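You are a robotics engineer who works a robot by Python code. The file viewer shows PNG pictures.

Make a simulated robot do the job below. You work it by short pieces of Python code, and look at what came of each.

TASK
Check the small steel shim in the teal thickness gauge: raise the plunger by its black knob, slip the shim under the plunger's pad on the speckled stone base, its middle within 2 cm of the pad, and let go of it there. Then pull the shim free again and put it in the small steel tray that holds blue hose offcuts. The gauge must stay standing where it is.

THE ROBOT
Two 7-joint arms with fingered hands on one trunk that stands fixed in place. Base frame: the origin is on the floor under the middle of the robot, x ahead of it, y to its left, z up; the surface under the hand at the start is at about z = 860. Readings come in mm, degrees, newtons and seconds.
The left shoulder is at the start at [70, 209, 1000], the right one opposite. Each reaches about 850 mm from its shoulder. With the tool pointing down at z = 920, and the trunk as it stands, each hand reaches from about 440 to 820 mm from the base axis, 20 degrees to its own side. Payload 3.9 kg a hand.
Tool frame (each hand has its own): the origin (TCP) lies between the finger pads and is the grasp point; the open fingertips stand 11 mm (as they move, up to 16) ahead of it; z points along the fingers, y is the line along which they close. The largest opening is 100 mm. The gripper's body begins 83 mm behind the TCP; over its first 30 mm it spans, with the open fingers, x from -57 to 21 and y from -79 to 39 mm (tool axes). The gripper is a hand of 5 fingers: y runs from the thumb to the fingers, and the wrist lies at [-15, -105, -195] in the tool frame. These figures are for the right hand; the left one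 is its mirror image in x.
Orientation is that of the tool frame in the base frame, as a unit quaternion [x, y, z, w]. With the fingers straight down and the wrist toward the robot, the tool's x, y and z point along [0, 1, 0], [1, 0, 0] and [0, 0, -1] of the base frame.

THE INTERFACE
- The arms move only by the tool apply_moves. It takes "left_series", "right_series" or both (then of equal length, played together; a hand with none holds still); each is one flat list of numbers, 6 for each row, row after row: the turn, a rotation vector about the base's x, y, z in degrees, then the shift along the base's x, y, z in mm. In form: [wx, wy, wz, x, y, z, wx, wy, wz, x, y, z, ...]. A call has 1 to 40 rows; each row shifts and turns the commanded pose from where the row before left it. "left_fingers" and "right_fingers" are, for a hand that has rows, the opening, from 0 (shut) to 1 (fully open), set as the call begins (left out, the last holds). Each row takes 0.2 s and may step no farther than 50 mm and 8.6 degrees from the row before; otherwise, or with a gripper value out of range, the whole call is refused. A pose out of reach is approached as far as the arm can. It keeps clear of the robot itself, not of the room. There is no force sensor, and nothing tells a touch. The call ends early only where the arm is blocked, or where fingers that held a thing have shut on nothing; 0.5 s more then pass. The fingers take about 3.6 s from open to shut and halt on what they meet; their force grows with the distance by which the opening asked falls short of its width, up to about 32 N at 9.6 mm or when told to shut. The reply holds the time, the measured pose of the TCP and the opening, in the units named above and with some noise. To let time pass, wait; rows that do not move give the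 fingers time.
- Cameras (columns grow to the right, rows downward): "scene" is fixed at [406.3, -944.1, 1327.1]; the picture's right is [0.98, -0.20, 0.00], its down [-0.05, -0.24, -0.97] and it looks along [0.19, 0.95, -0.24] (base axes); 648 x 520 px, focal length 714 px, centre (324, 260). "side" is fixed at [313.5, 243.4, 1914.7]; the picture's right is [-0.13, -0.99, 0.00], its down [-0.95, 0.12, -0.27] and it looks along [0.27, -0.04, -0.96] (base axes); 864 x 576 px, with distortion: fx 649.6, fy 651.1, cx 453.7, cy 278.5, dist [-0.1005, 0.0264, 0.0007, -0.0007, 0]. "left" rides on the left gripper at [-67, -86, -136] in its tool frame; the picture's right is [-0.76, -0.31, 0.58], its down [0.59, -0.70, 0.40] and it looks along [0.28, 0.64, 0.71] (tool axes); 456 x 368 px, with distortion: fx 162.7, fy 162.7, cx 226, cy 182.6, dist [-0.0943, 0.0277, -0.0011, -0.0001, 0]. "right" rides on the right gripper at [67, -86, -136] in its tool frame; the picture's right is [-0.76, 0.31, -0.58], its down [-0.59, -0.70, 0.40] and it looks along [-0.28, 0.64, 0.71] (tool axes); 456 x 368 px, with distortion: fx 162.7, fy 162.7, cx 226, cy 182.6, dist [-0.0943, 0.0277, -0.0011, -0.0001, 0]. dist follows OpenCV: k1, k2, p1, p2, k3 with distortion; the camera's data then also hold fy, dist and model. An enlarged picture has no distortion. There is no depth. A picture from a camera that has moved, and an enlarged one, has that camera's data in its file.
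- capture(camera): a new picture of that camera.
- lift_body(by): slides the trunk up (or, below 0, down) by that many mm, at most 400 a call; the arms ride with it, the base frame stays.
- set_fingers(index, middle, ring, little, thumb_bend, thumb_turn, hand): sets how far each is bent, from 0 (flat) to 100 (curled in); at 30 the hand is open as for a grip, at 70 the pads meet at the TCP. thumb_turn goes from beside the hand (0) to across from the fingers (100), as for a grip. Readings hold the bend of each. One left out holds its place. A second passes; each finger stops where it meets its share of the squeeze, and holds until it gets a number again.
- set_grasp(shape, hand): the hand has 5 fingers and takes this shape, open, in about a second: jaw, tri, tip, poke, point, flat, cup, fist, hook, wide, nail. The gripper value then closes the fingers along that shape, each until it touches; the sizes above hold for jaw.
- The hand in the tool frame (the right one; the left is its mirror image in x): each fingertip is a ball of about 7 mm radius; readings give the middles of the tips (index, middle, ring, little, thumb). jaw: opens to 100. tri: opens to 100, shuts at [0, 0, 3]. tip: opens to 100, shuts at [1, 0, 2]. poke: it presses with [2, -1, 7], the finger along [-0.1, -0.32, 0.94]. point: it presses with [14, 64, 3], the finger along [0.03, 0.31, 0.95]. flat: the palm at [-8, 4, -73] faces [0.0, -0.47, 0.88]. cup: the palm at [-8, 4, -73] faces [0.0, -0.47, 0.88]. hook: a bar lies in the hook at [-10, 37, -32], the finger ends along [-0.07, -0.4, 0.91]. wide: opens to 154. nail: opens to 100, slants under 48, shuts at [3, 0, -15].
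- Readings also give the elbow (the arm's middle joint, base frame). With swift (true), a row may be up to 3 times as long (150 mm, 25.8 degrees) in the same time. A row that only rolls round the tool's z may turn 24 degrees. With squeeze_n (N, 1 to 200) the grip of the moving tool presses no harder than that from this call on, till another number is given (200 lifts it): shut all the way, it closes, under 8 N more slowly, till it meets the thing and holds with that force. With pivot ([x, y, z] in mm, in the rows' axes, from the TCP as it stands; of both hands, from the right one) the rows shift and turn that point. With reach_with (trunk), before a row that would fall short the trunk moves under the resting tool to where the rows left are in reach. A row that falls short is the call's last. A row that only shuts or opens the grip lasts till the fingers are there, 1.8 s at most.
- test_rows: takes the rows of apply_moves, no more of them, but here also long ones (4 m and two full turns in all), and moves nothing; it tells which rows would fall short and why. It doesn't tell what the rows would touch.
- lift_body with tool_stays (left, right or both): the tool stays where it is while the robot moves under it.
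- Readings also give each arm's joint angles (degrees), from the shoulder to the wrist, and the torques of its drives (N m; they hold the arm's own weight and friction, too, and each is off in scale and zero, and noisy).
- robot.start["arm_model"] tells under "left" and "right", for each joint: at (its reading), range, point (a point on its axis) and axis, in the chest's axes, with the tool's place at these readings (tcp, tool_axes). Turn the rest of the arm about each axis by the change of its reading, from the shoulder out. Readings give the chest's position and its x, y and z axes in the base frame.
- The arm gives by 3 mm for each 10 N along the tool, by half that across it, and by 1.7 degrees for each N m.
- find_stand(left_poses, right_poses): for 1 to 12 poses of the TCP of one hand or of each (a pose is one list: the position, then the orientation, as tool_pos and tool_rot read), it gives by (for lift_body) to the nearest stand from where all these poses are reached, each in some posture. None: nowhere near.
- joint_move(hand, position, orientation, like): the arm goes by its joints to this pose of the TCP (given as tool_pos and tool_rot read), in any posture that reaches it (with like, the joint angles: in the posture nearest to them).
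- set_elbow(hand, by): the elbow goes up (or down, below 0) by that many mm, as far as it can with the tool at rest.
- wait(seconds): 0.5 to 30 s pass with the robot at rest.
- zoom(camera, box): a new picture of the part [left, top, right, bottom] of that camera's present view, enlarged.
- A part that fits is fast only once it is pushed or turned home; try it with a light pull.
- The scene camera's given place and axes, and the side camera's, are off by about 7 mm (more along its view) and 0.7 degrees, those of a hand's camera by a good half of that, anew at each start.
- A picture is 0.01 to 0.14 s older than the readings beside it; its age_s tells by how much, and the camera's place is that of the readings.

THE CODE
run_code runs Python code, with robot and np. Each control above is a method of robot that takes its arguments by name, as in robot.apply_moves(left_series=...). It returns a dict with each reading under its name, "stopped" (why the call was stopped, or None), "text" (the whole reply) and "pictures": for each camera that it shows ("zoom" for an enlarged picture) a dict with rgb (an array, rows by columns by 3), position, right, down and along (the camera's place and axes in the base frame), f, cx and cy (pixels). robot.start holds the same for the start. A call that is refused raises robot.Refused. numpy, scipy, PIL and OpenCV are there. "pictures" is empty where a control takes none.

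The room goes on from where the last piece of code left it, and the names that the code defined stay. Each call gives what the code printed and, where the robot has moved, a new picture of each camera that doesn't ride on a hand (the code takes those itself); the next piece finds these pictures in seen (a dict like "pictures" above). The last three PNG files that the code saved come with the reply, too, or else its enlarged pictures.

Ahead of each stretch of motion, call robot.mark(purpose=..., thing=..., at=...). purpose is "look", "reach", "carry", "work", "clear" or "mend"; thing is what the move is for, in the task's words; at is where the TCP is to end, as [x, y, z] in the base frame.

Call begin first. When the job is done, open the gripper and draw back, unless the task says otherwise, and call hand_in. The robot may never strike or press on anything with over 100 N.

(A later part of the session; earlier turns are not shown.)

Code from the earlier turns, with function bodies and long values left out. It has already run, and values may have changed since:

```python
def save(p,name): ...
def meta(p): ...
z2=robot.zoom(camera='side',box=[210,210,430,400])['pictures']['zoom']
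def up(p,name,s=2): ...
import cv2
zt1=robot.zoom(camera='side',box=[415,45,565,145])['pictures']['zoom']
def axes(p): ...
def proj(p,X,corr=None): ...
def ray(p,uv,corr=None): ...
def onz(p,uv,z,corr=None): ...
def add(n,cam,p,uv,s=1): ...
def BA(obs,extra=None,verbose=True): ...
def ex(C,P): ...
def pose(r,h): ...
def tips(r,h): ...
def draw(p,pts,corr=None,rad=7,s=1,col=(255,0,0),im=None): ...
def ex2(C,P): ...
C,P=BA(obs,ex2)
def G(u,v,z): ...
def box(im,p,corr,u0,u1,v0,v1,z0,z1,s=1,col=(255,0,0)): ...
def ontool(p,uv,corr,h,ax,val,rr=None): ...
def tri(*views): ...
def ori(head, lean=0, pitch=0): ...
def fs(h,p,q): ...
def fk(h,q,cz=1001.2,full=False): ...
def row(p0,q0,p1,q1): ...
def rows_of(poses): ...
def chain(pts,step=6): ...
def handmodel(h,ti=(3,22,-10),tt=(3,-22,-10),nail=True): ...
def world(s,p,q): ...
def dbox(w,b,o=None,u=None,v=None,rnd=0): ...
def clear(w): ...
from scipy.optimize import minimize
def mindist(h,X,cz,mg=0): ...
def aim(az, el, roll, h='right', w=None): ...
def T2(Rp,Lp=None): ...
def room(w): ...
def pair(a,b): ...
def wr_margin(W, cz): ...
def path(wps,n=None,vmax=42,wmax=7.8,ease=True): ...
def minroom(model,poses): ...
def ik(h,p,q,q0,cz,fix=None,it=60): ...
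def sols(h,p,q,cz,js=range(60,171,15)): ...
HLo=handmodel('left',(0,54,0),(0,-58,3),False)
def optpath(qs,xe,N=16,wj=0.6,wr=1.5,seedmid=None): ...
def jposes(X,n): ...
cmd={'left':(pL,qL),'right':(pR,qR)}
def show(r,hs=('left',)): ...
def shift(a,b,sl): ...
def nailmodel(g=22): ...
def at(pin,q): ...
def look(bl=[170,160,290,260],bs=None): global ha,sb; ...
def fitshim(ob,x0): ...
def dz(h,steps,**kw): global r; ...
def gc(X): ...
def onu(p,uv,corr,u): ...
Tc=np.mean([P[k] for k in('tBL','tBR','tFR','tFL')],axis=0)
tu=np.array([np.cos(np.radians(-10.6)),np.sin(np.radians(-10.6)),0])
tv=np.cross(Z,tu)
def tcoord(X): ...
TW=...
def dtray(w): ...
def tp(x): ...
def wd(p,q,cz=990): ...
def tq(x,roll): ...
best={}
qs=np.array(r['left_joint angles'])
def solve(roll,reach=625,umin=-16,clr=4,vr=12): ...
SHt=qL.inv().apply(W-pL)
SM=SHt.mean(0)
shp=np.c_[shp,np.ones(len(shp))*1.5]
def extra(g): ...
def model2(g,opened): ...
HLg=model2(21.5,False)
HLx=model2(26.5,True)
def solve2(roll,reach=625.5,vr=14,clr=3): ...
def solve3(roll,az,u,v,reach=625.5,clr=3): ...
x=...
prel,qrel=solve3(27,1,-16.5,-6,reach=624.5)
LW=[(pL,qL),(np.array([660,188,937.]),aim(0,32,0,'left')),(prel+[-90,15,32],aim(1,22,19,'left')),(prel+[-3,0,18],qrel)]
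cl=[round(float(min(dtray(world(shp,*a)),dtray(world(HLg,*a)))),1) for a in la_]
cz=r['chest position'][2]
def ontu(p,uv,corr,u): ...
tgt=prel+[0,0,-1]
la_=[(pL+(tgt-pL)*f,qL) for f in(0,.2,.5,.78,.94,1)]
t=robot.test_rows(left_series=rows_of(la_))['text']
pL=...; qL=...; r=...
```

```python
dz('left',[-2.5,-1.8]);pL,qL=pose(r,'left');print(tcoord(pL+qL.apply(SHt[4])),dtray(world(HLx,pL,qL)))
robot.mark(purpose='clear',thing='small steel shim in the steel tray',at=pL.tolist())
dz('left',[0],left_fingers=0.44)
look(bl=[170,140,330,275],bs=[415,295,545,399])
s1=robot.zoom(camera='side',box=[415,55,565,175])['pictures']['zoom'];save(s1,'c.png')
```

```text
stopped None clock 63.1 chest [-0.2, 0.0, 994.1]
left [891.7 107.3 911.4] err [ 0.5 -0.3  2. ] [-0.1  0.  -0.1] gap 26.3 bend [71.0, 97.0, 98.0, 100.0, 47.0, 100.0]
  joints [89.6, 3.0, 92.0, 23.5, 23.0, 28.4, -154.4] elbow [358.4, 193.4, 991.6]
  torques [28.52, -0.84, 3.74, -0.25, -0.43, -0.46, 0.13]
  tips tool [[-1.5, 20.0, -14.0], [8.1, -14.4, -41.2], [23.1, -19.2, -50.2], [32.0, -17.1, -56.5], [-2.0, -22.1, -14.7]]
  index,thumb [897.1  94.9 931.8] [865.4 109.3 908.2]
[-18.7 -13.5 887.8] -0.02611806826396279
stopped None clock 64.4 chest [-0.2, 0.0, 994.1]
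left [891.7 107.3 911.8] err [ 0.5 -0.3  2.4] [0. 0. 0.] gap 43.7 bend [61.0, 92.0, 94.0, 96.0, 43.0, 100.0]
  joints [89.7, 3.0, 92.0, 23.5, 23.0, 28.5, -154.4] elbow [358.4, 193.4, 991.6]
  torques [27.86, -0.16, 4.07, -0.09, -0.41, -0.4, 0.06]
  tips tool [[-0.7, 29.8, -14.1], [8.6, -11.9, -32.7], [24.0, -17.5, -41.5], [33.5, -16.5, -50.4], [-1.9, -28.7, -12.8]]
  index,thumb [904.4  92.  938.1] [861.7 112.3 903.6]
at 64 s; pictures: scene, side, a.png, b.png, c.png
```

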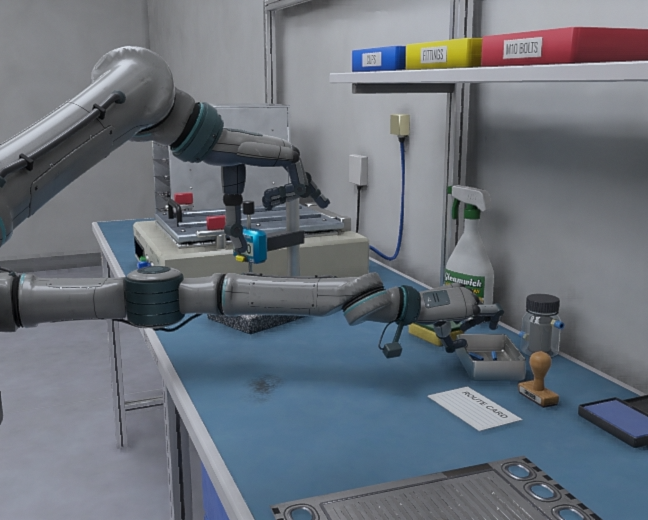

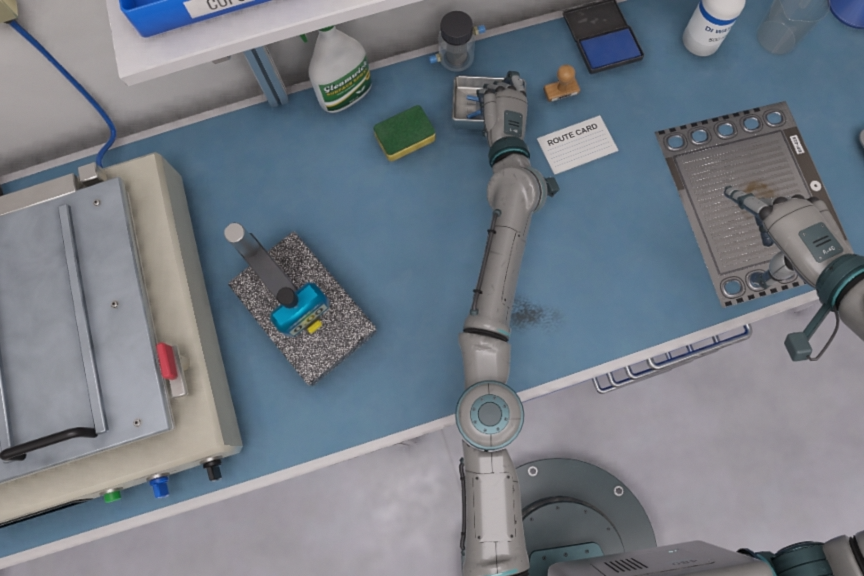

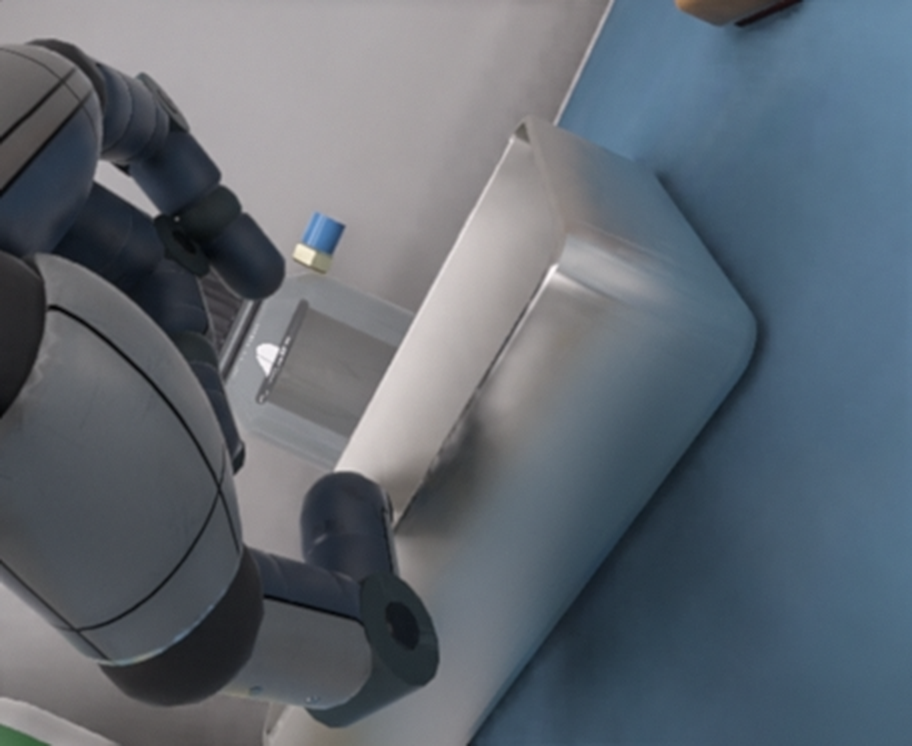

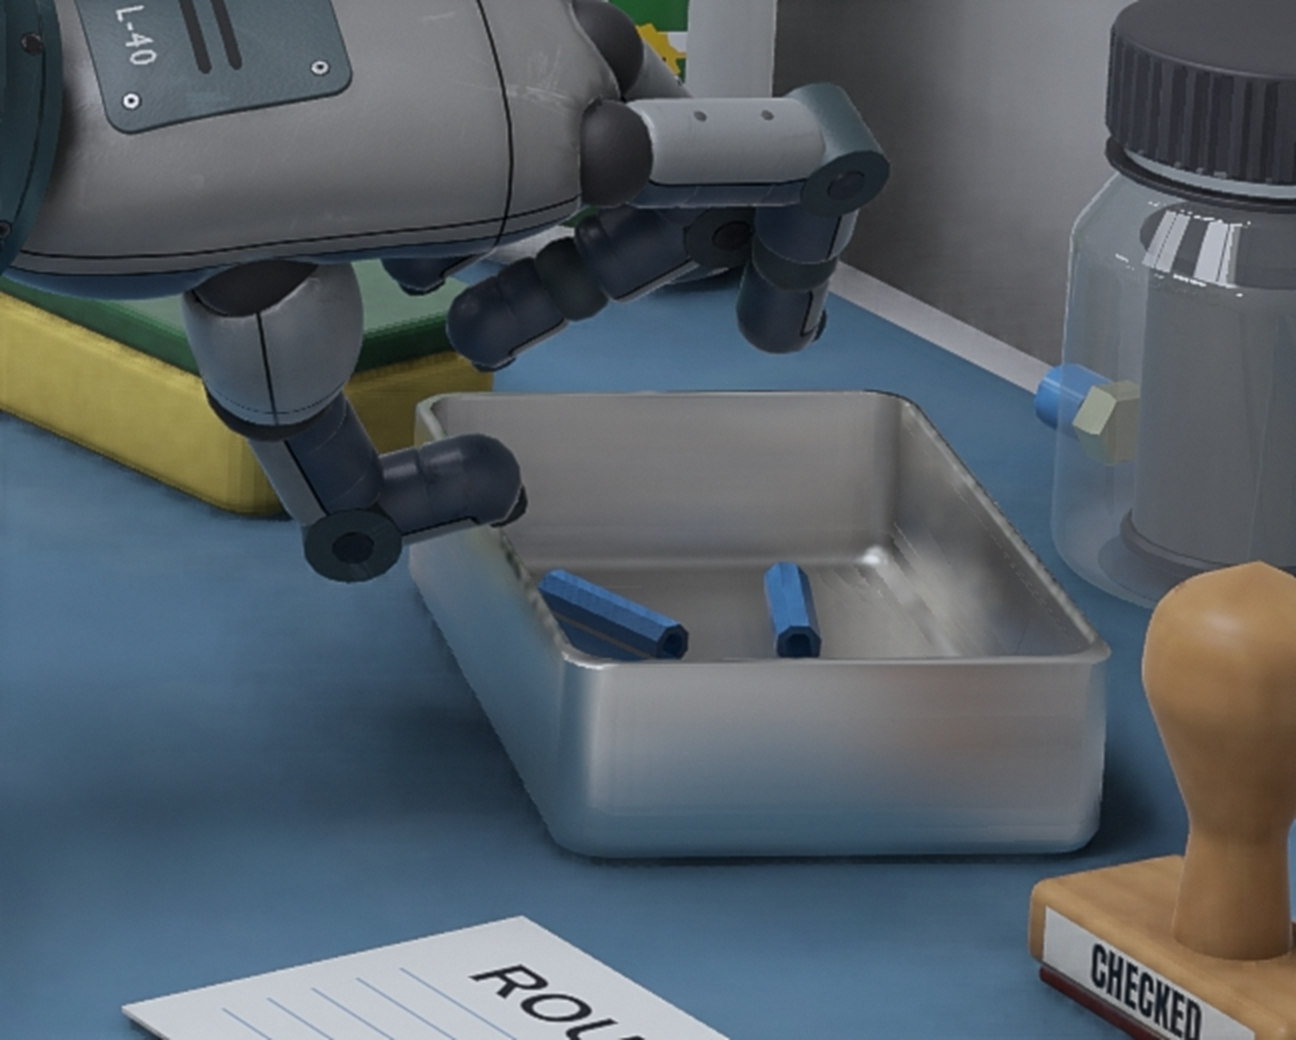

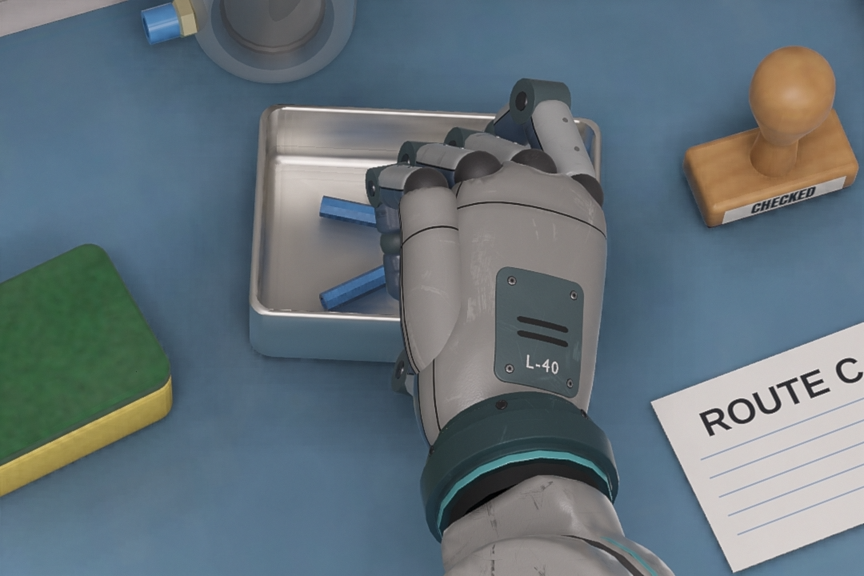

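```python
pL,qL=pose(r,'left')
la_=path([(pL,qL),(pL+[-14,0,32],qL),(pL+[-110,20,75],aim(1,23,16,'left')),(np.array([660,175,1020.]),aim(0,32,0,'left'))],vmax=30,wmax=5)
t=robot.test_rows(left_series=rows_of(la_))['text'];print(t[:60],[round(float(dtray(world(model2(29.3,True),*a))),1) for a in la_],[round(float(dtray(world(HLo,*a))),1) for a in la_])
if t.startswith('every'):
    robot.mark(purpose='clear',thing='steel tray',at=la_[-1][0].tolist())
    r=robot.apply_moves(left_series=rows_of(la_[:4]))
    if not r['stopped']: r=robot.apply_moves(left_series=rows_of(la_[3:]),left_fingers=1)
    cmd['left']=la_[-1];show(r)
s1=robot.zoom(camera='side',box=[415,45,565,145])['pictures']['zoom'];save(s1,'a.png')
n1=robot.zoom(camera='scene',box=[190,180,350,360])['pictures']['zoom'];save(n1,'b.png')
n2=robot.zoom(camera='side',box=[210,210,430,400])['pictures']['zoom'];save(n2,'c.png')
print('gauge shift px',shift(z2,n2,np.s_[40:330,140:480]))
```

```text
every row is in reach
left fingertips at the last pose, as n [-0.2, 15.6, 43.7, 67.6, 85.5, 93.9, 103.6, 113.5, 122.6, 130.8, 136.0, 138.3] [4.9, 9.7, 31.3, 59.9, 70.7, 78.8, 88.1, 97.5, 106.2, 114.0, 118.9, 121.2]
stopped None clock 67.6 chest [0.3, -0.3, 996.5]
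left [ 658.3  173.9 1019.9] err [-1.7 -1.1 -0.1] [ 0.2 -0.  -0.3] gap 85.1 bend [32.0, 91.0, 94.0, 96.0, 28.0, 98.0]
  joints [103.7, 53.4, 96.8, 105.9, 22.5, 81.4, -143.4] elbow [260.5, 422.4, 1044.9]
  torques [19.35, -1.99, 9.71, -2.31, -0.76, -0.42, -0.03]
  tips tool [[-1.0, 55.3, -1.3], [9.5, -11.4, -32.1], [24.0, -17.5, -41.5], [33.1, -15.5, -49.0], [-0.3, -58.6, 3.5]]
  index,thumb [ 705.7  174.3 1048.4] [609.2 172.3 987.8]
gauge shift px ((0.007266983853696729, 0.016555180993549357), 0.9640292118213795)
at 69 s; pictures: scene, side, a.png, b.png, c.png
```

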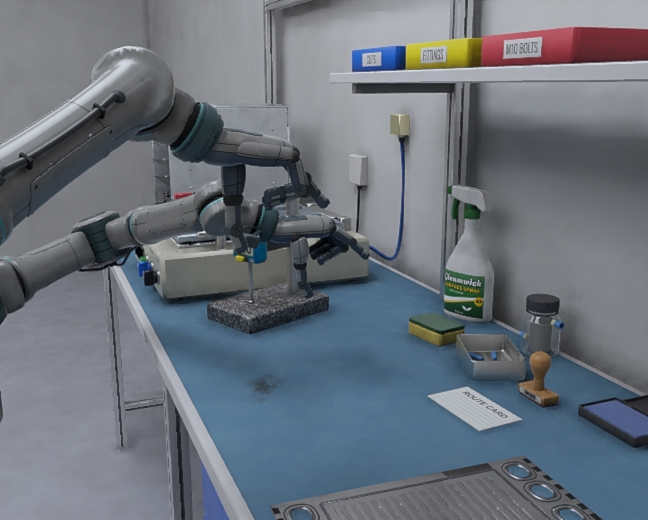

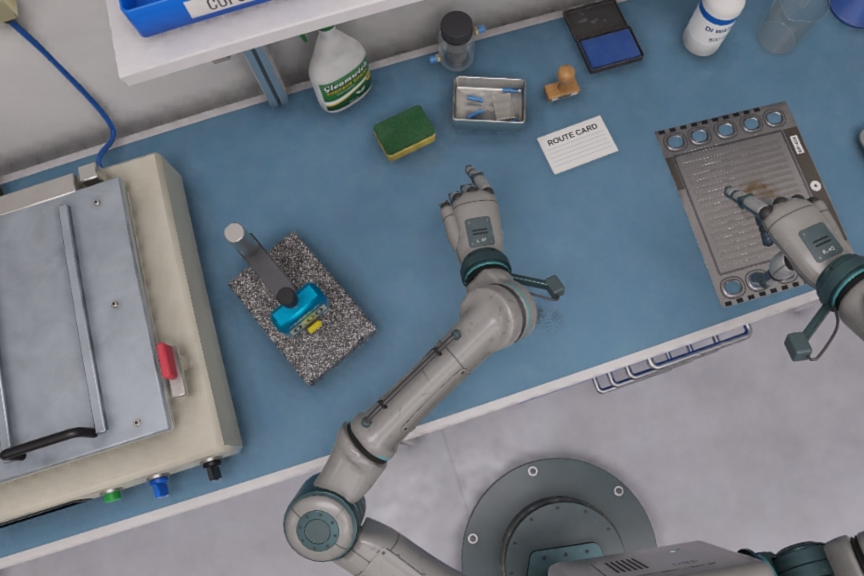

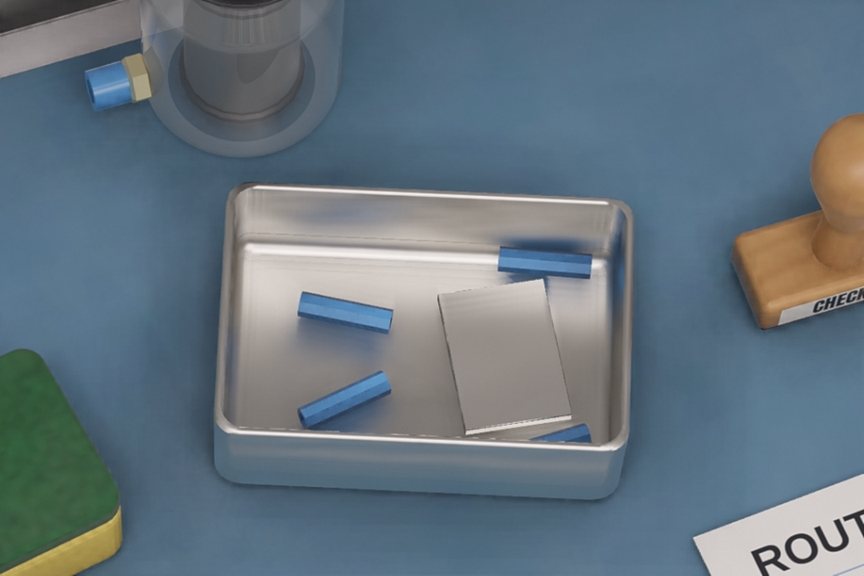

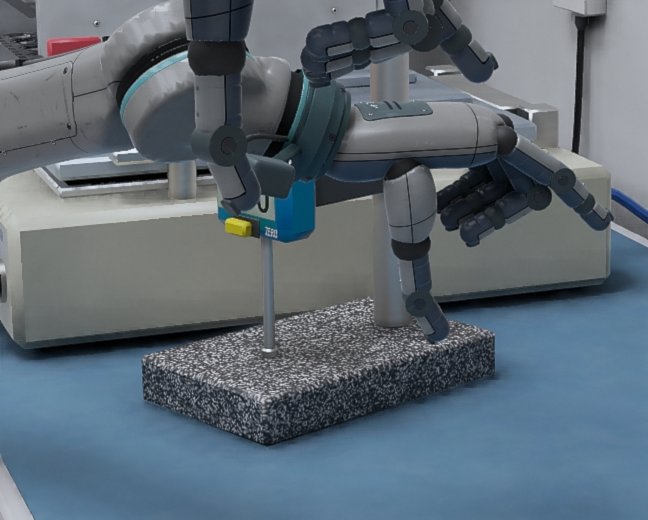

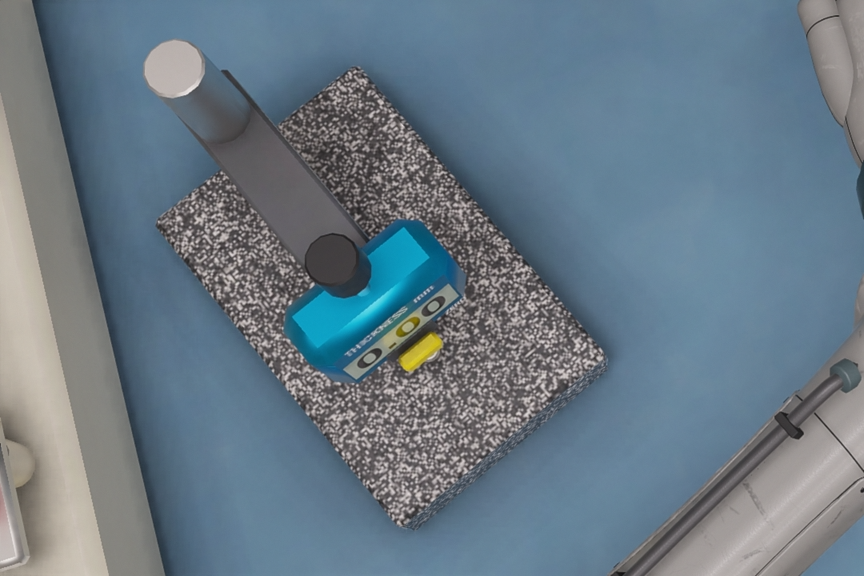

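```python
def blobs(p):
    a=p['rgb'].astype(int);m=((a[...,2]-a[...,0]>65)&(a[...,2]>130)).astype(np.uint8);m[:200]=0;m[442:]=0;m[:,:240]=0;m[:,612:]=0
    n_,l=cv2.connectedComponents(cv2.morphologyEx(m,cv2.MORPH_OPEN,np.ones((3,3),np.uint8)))
    for i in range(1,n_):
        ys,xs_=np.where(l==i)
        if len(ys)>150:
            w=np.array([onz(p,(x,y),868,C['side'])[:2] for x,y in zip(xs_,ys)]);v=np.linalg.svd(w-w.mean(0),full_matrices=False)[2][0];print(w.mean(0),round(np.degrees(np.arctan2(v[1],v[0]))%180,1),len(ys))
blobs(zt1);print();blobs(s1)
print(tcoord(np.array([onz(s1,uv,865,C['side']) for uv in[(438,293),(543,279),(571,416),(465,431)]])))
```

```text
[916.7  82.4] 49.5 1614
[925.1 130.7] 69.7 1710
[894.3 134.5] 109.4 1661
[884.9  86.9] 89.9 1684

[934.7  64.5] 77.3 1634
[925.1 130.7] 69.6 1714
[894.3 134.6] 109.4 1665
[872.2  65.8] 96.5 282
[[ 25.6  -4.2 865. ]
 [ 32.5 -38.  865. ]
 [-16.4 -48.6 865. ]
 [-23.5 -14.8 865. ]]
at 69 s; pictures: none, as the robot has not moved
```

Request:
hand_in()

```text
Handed in.
```

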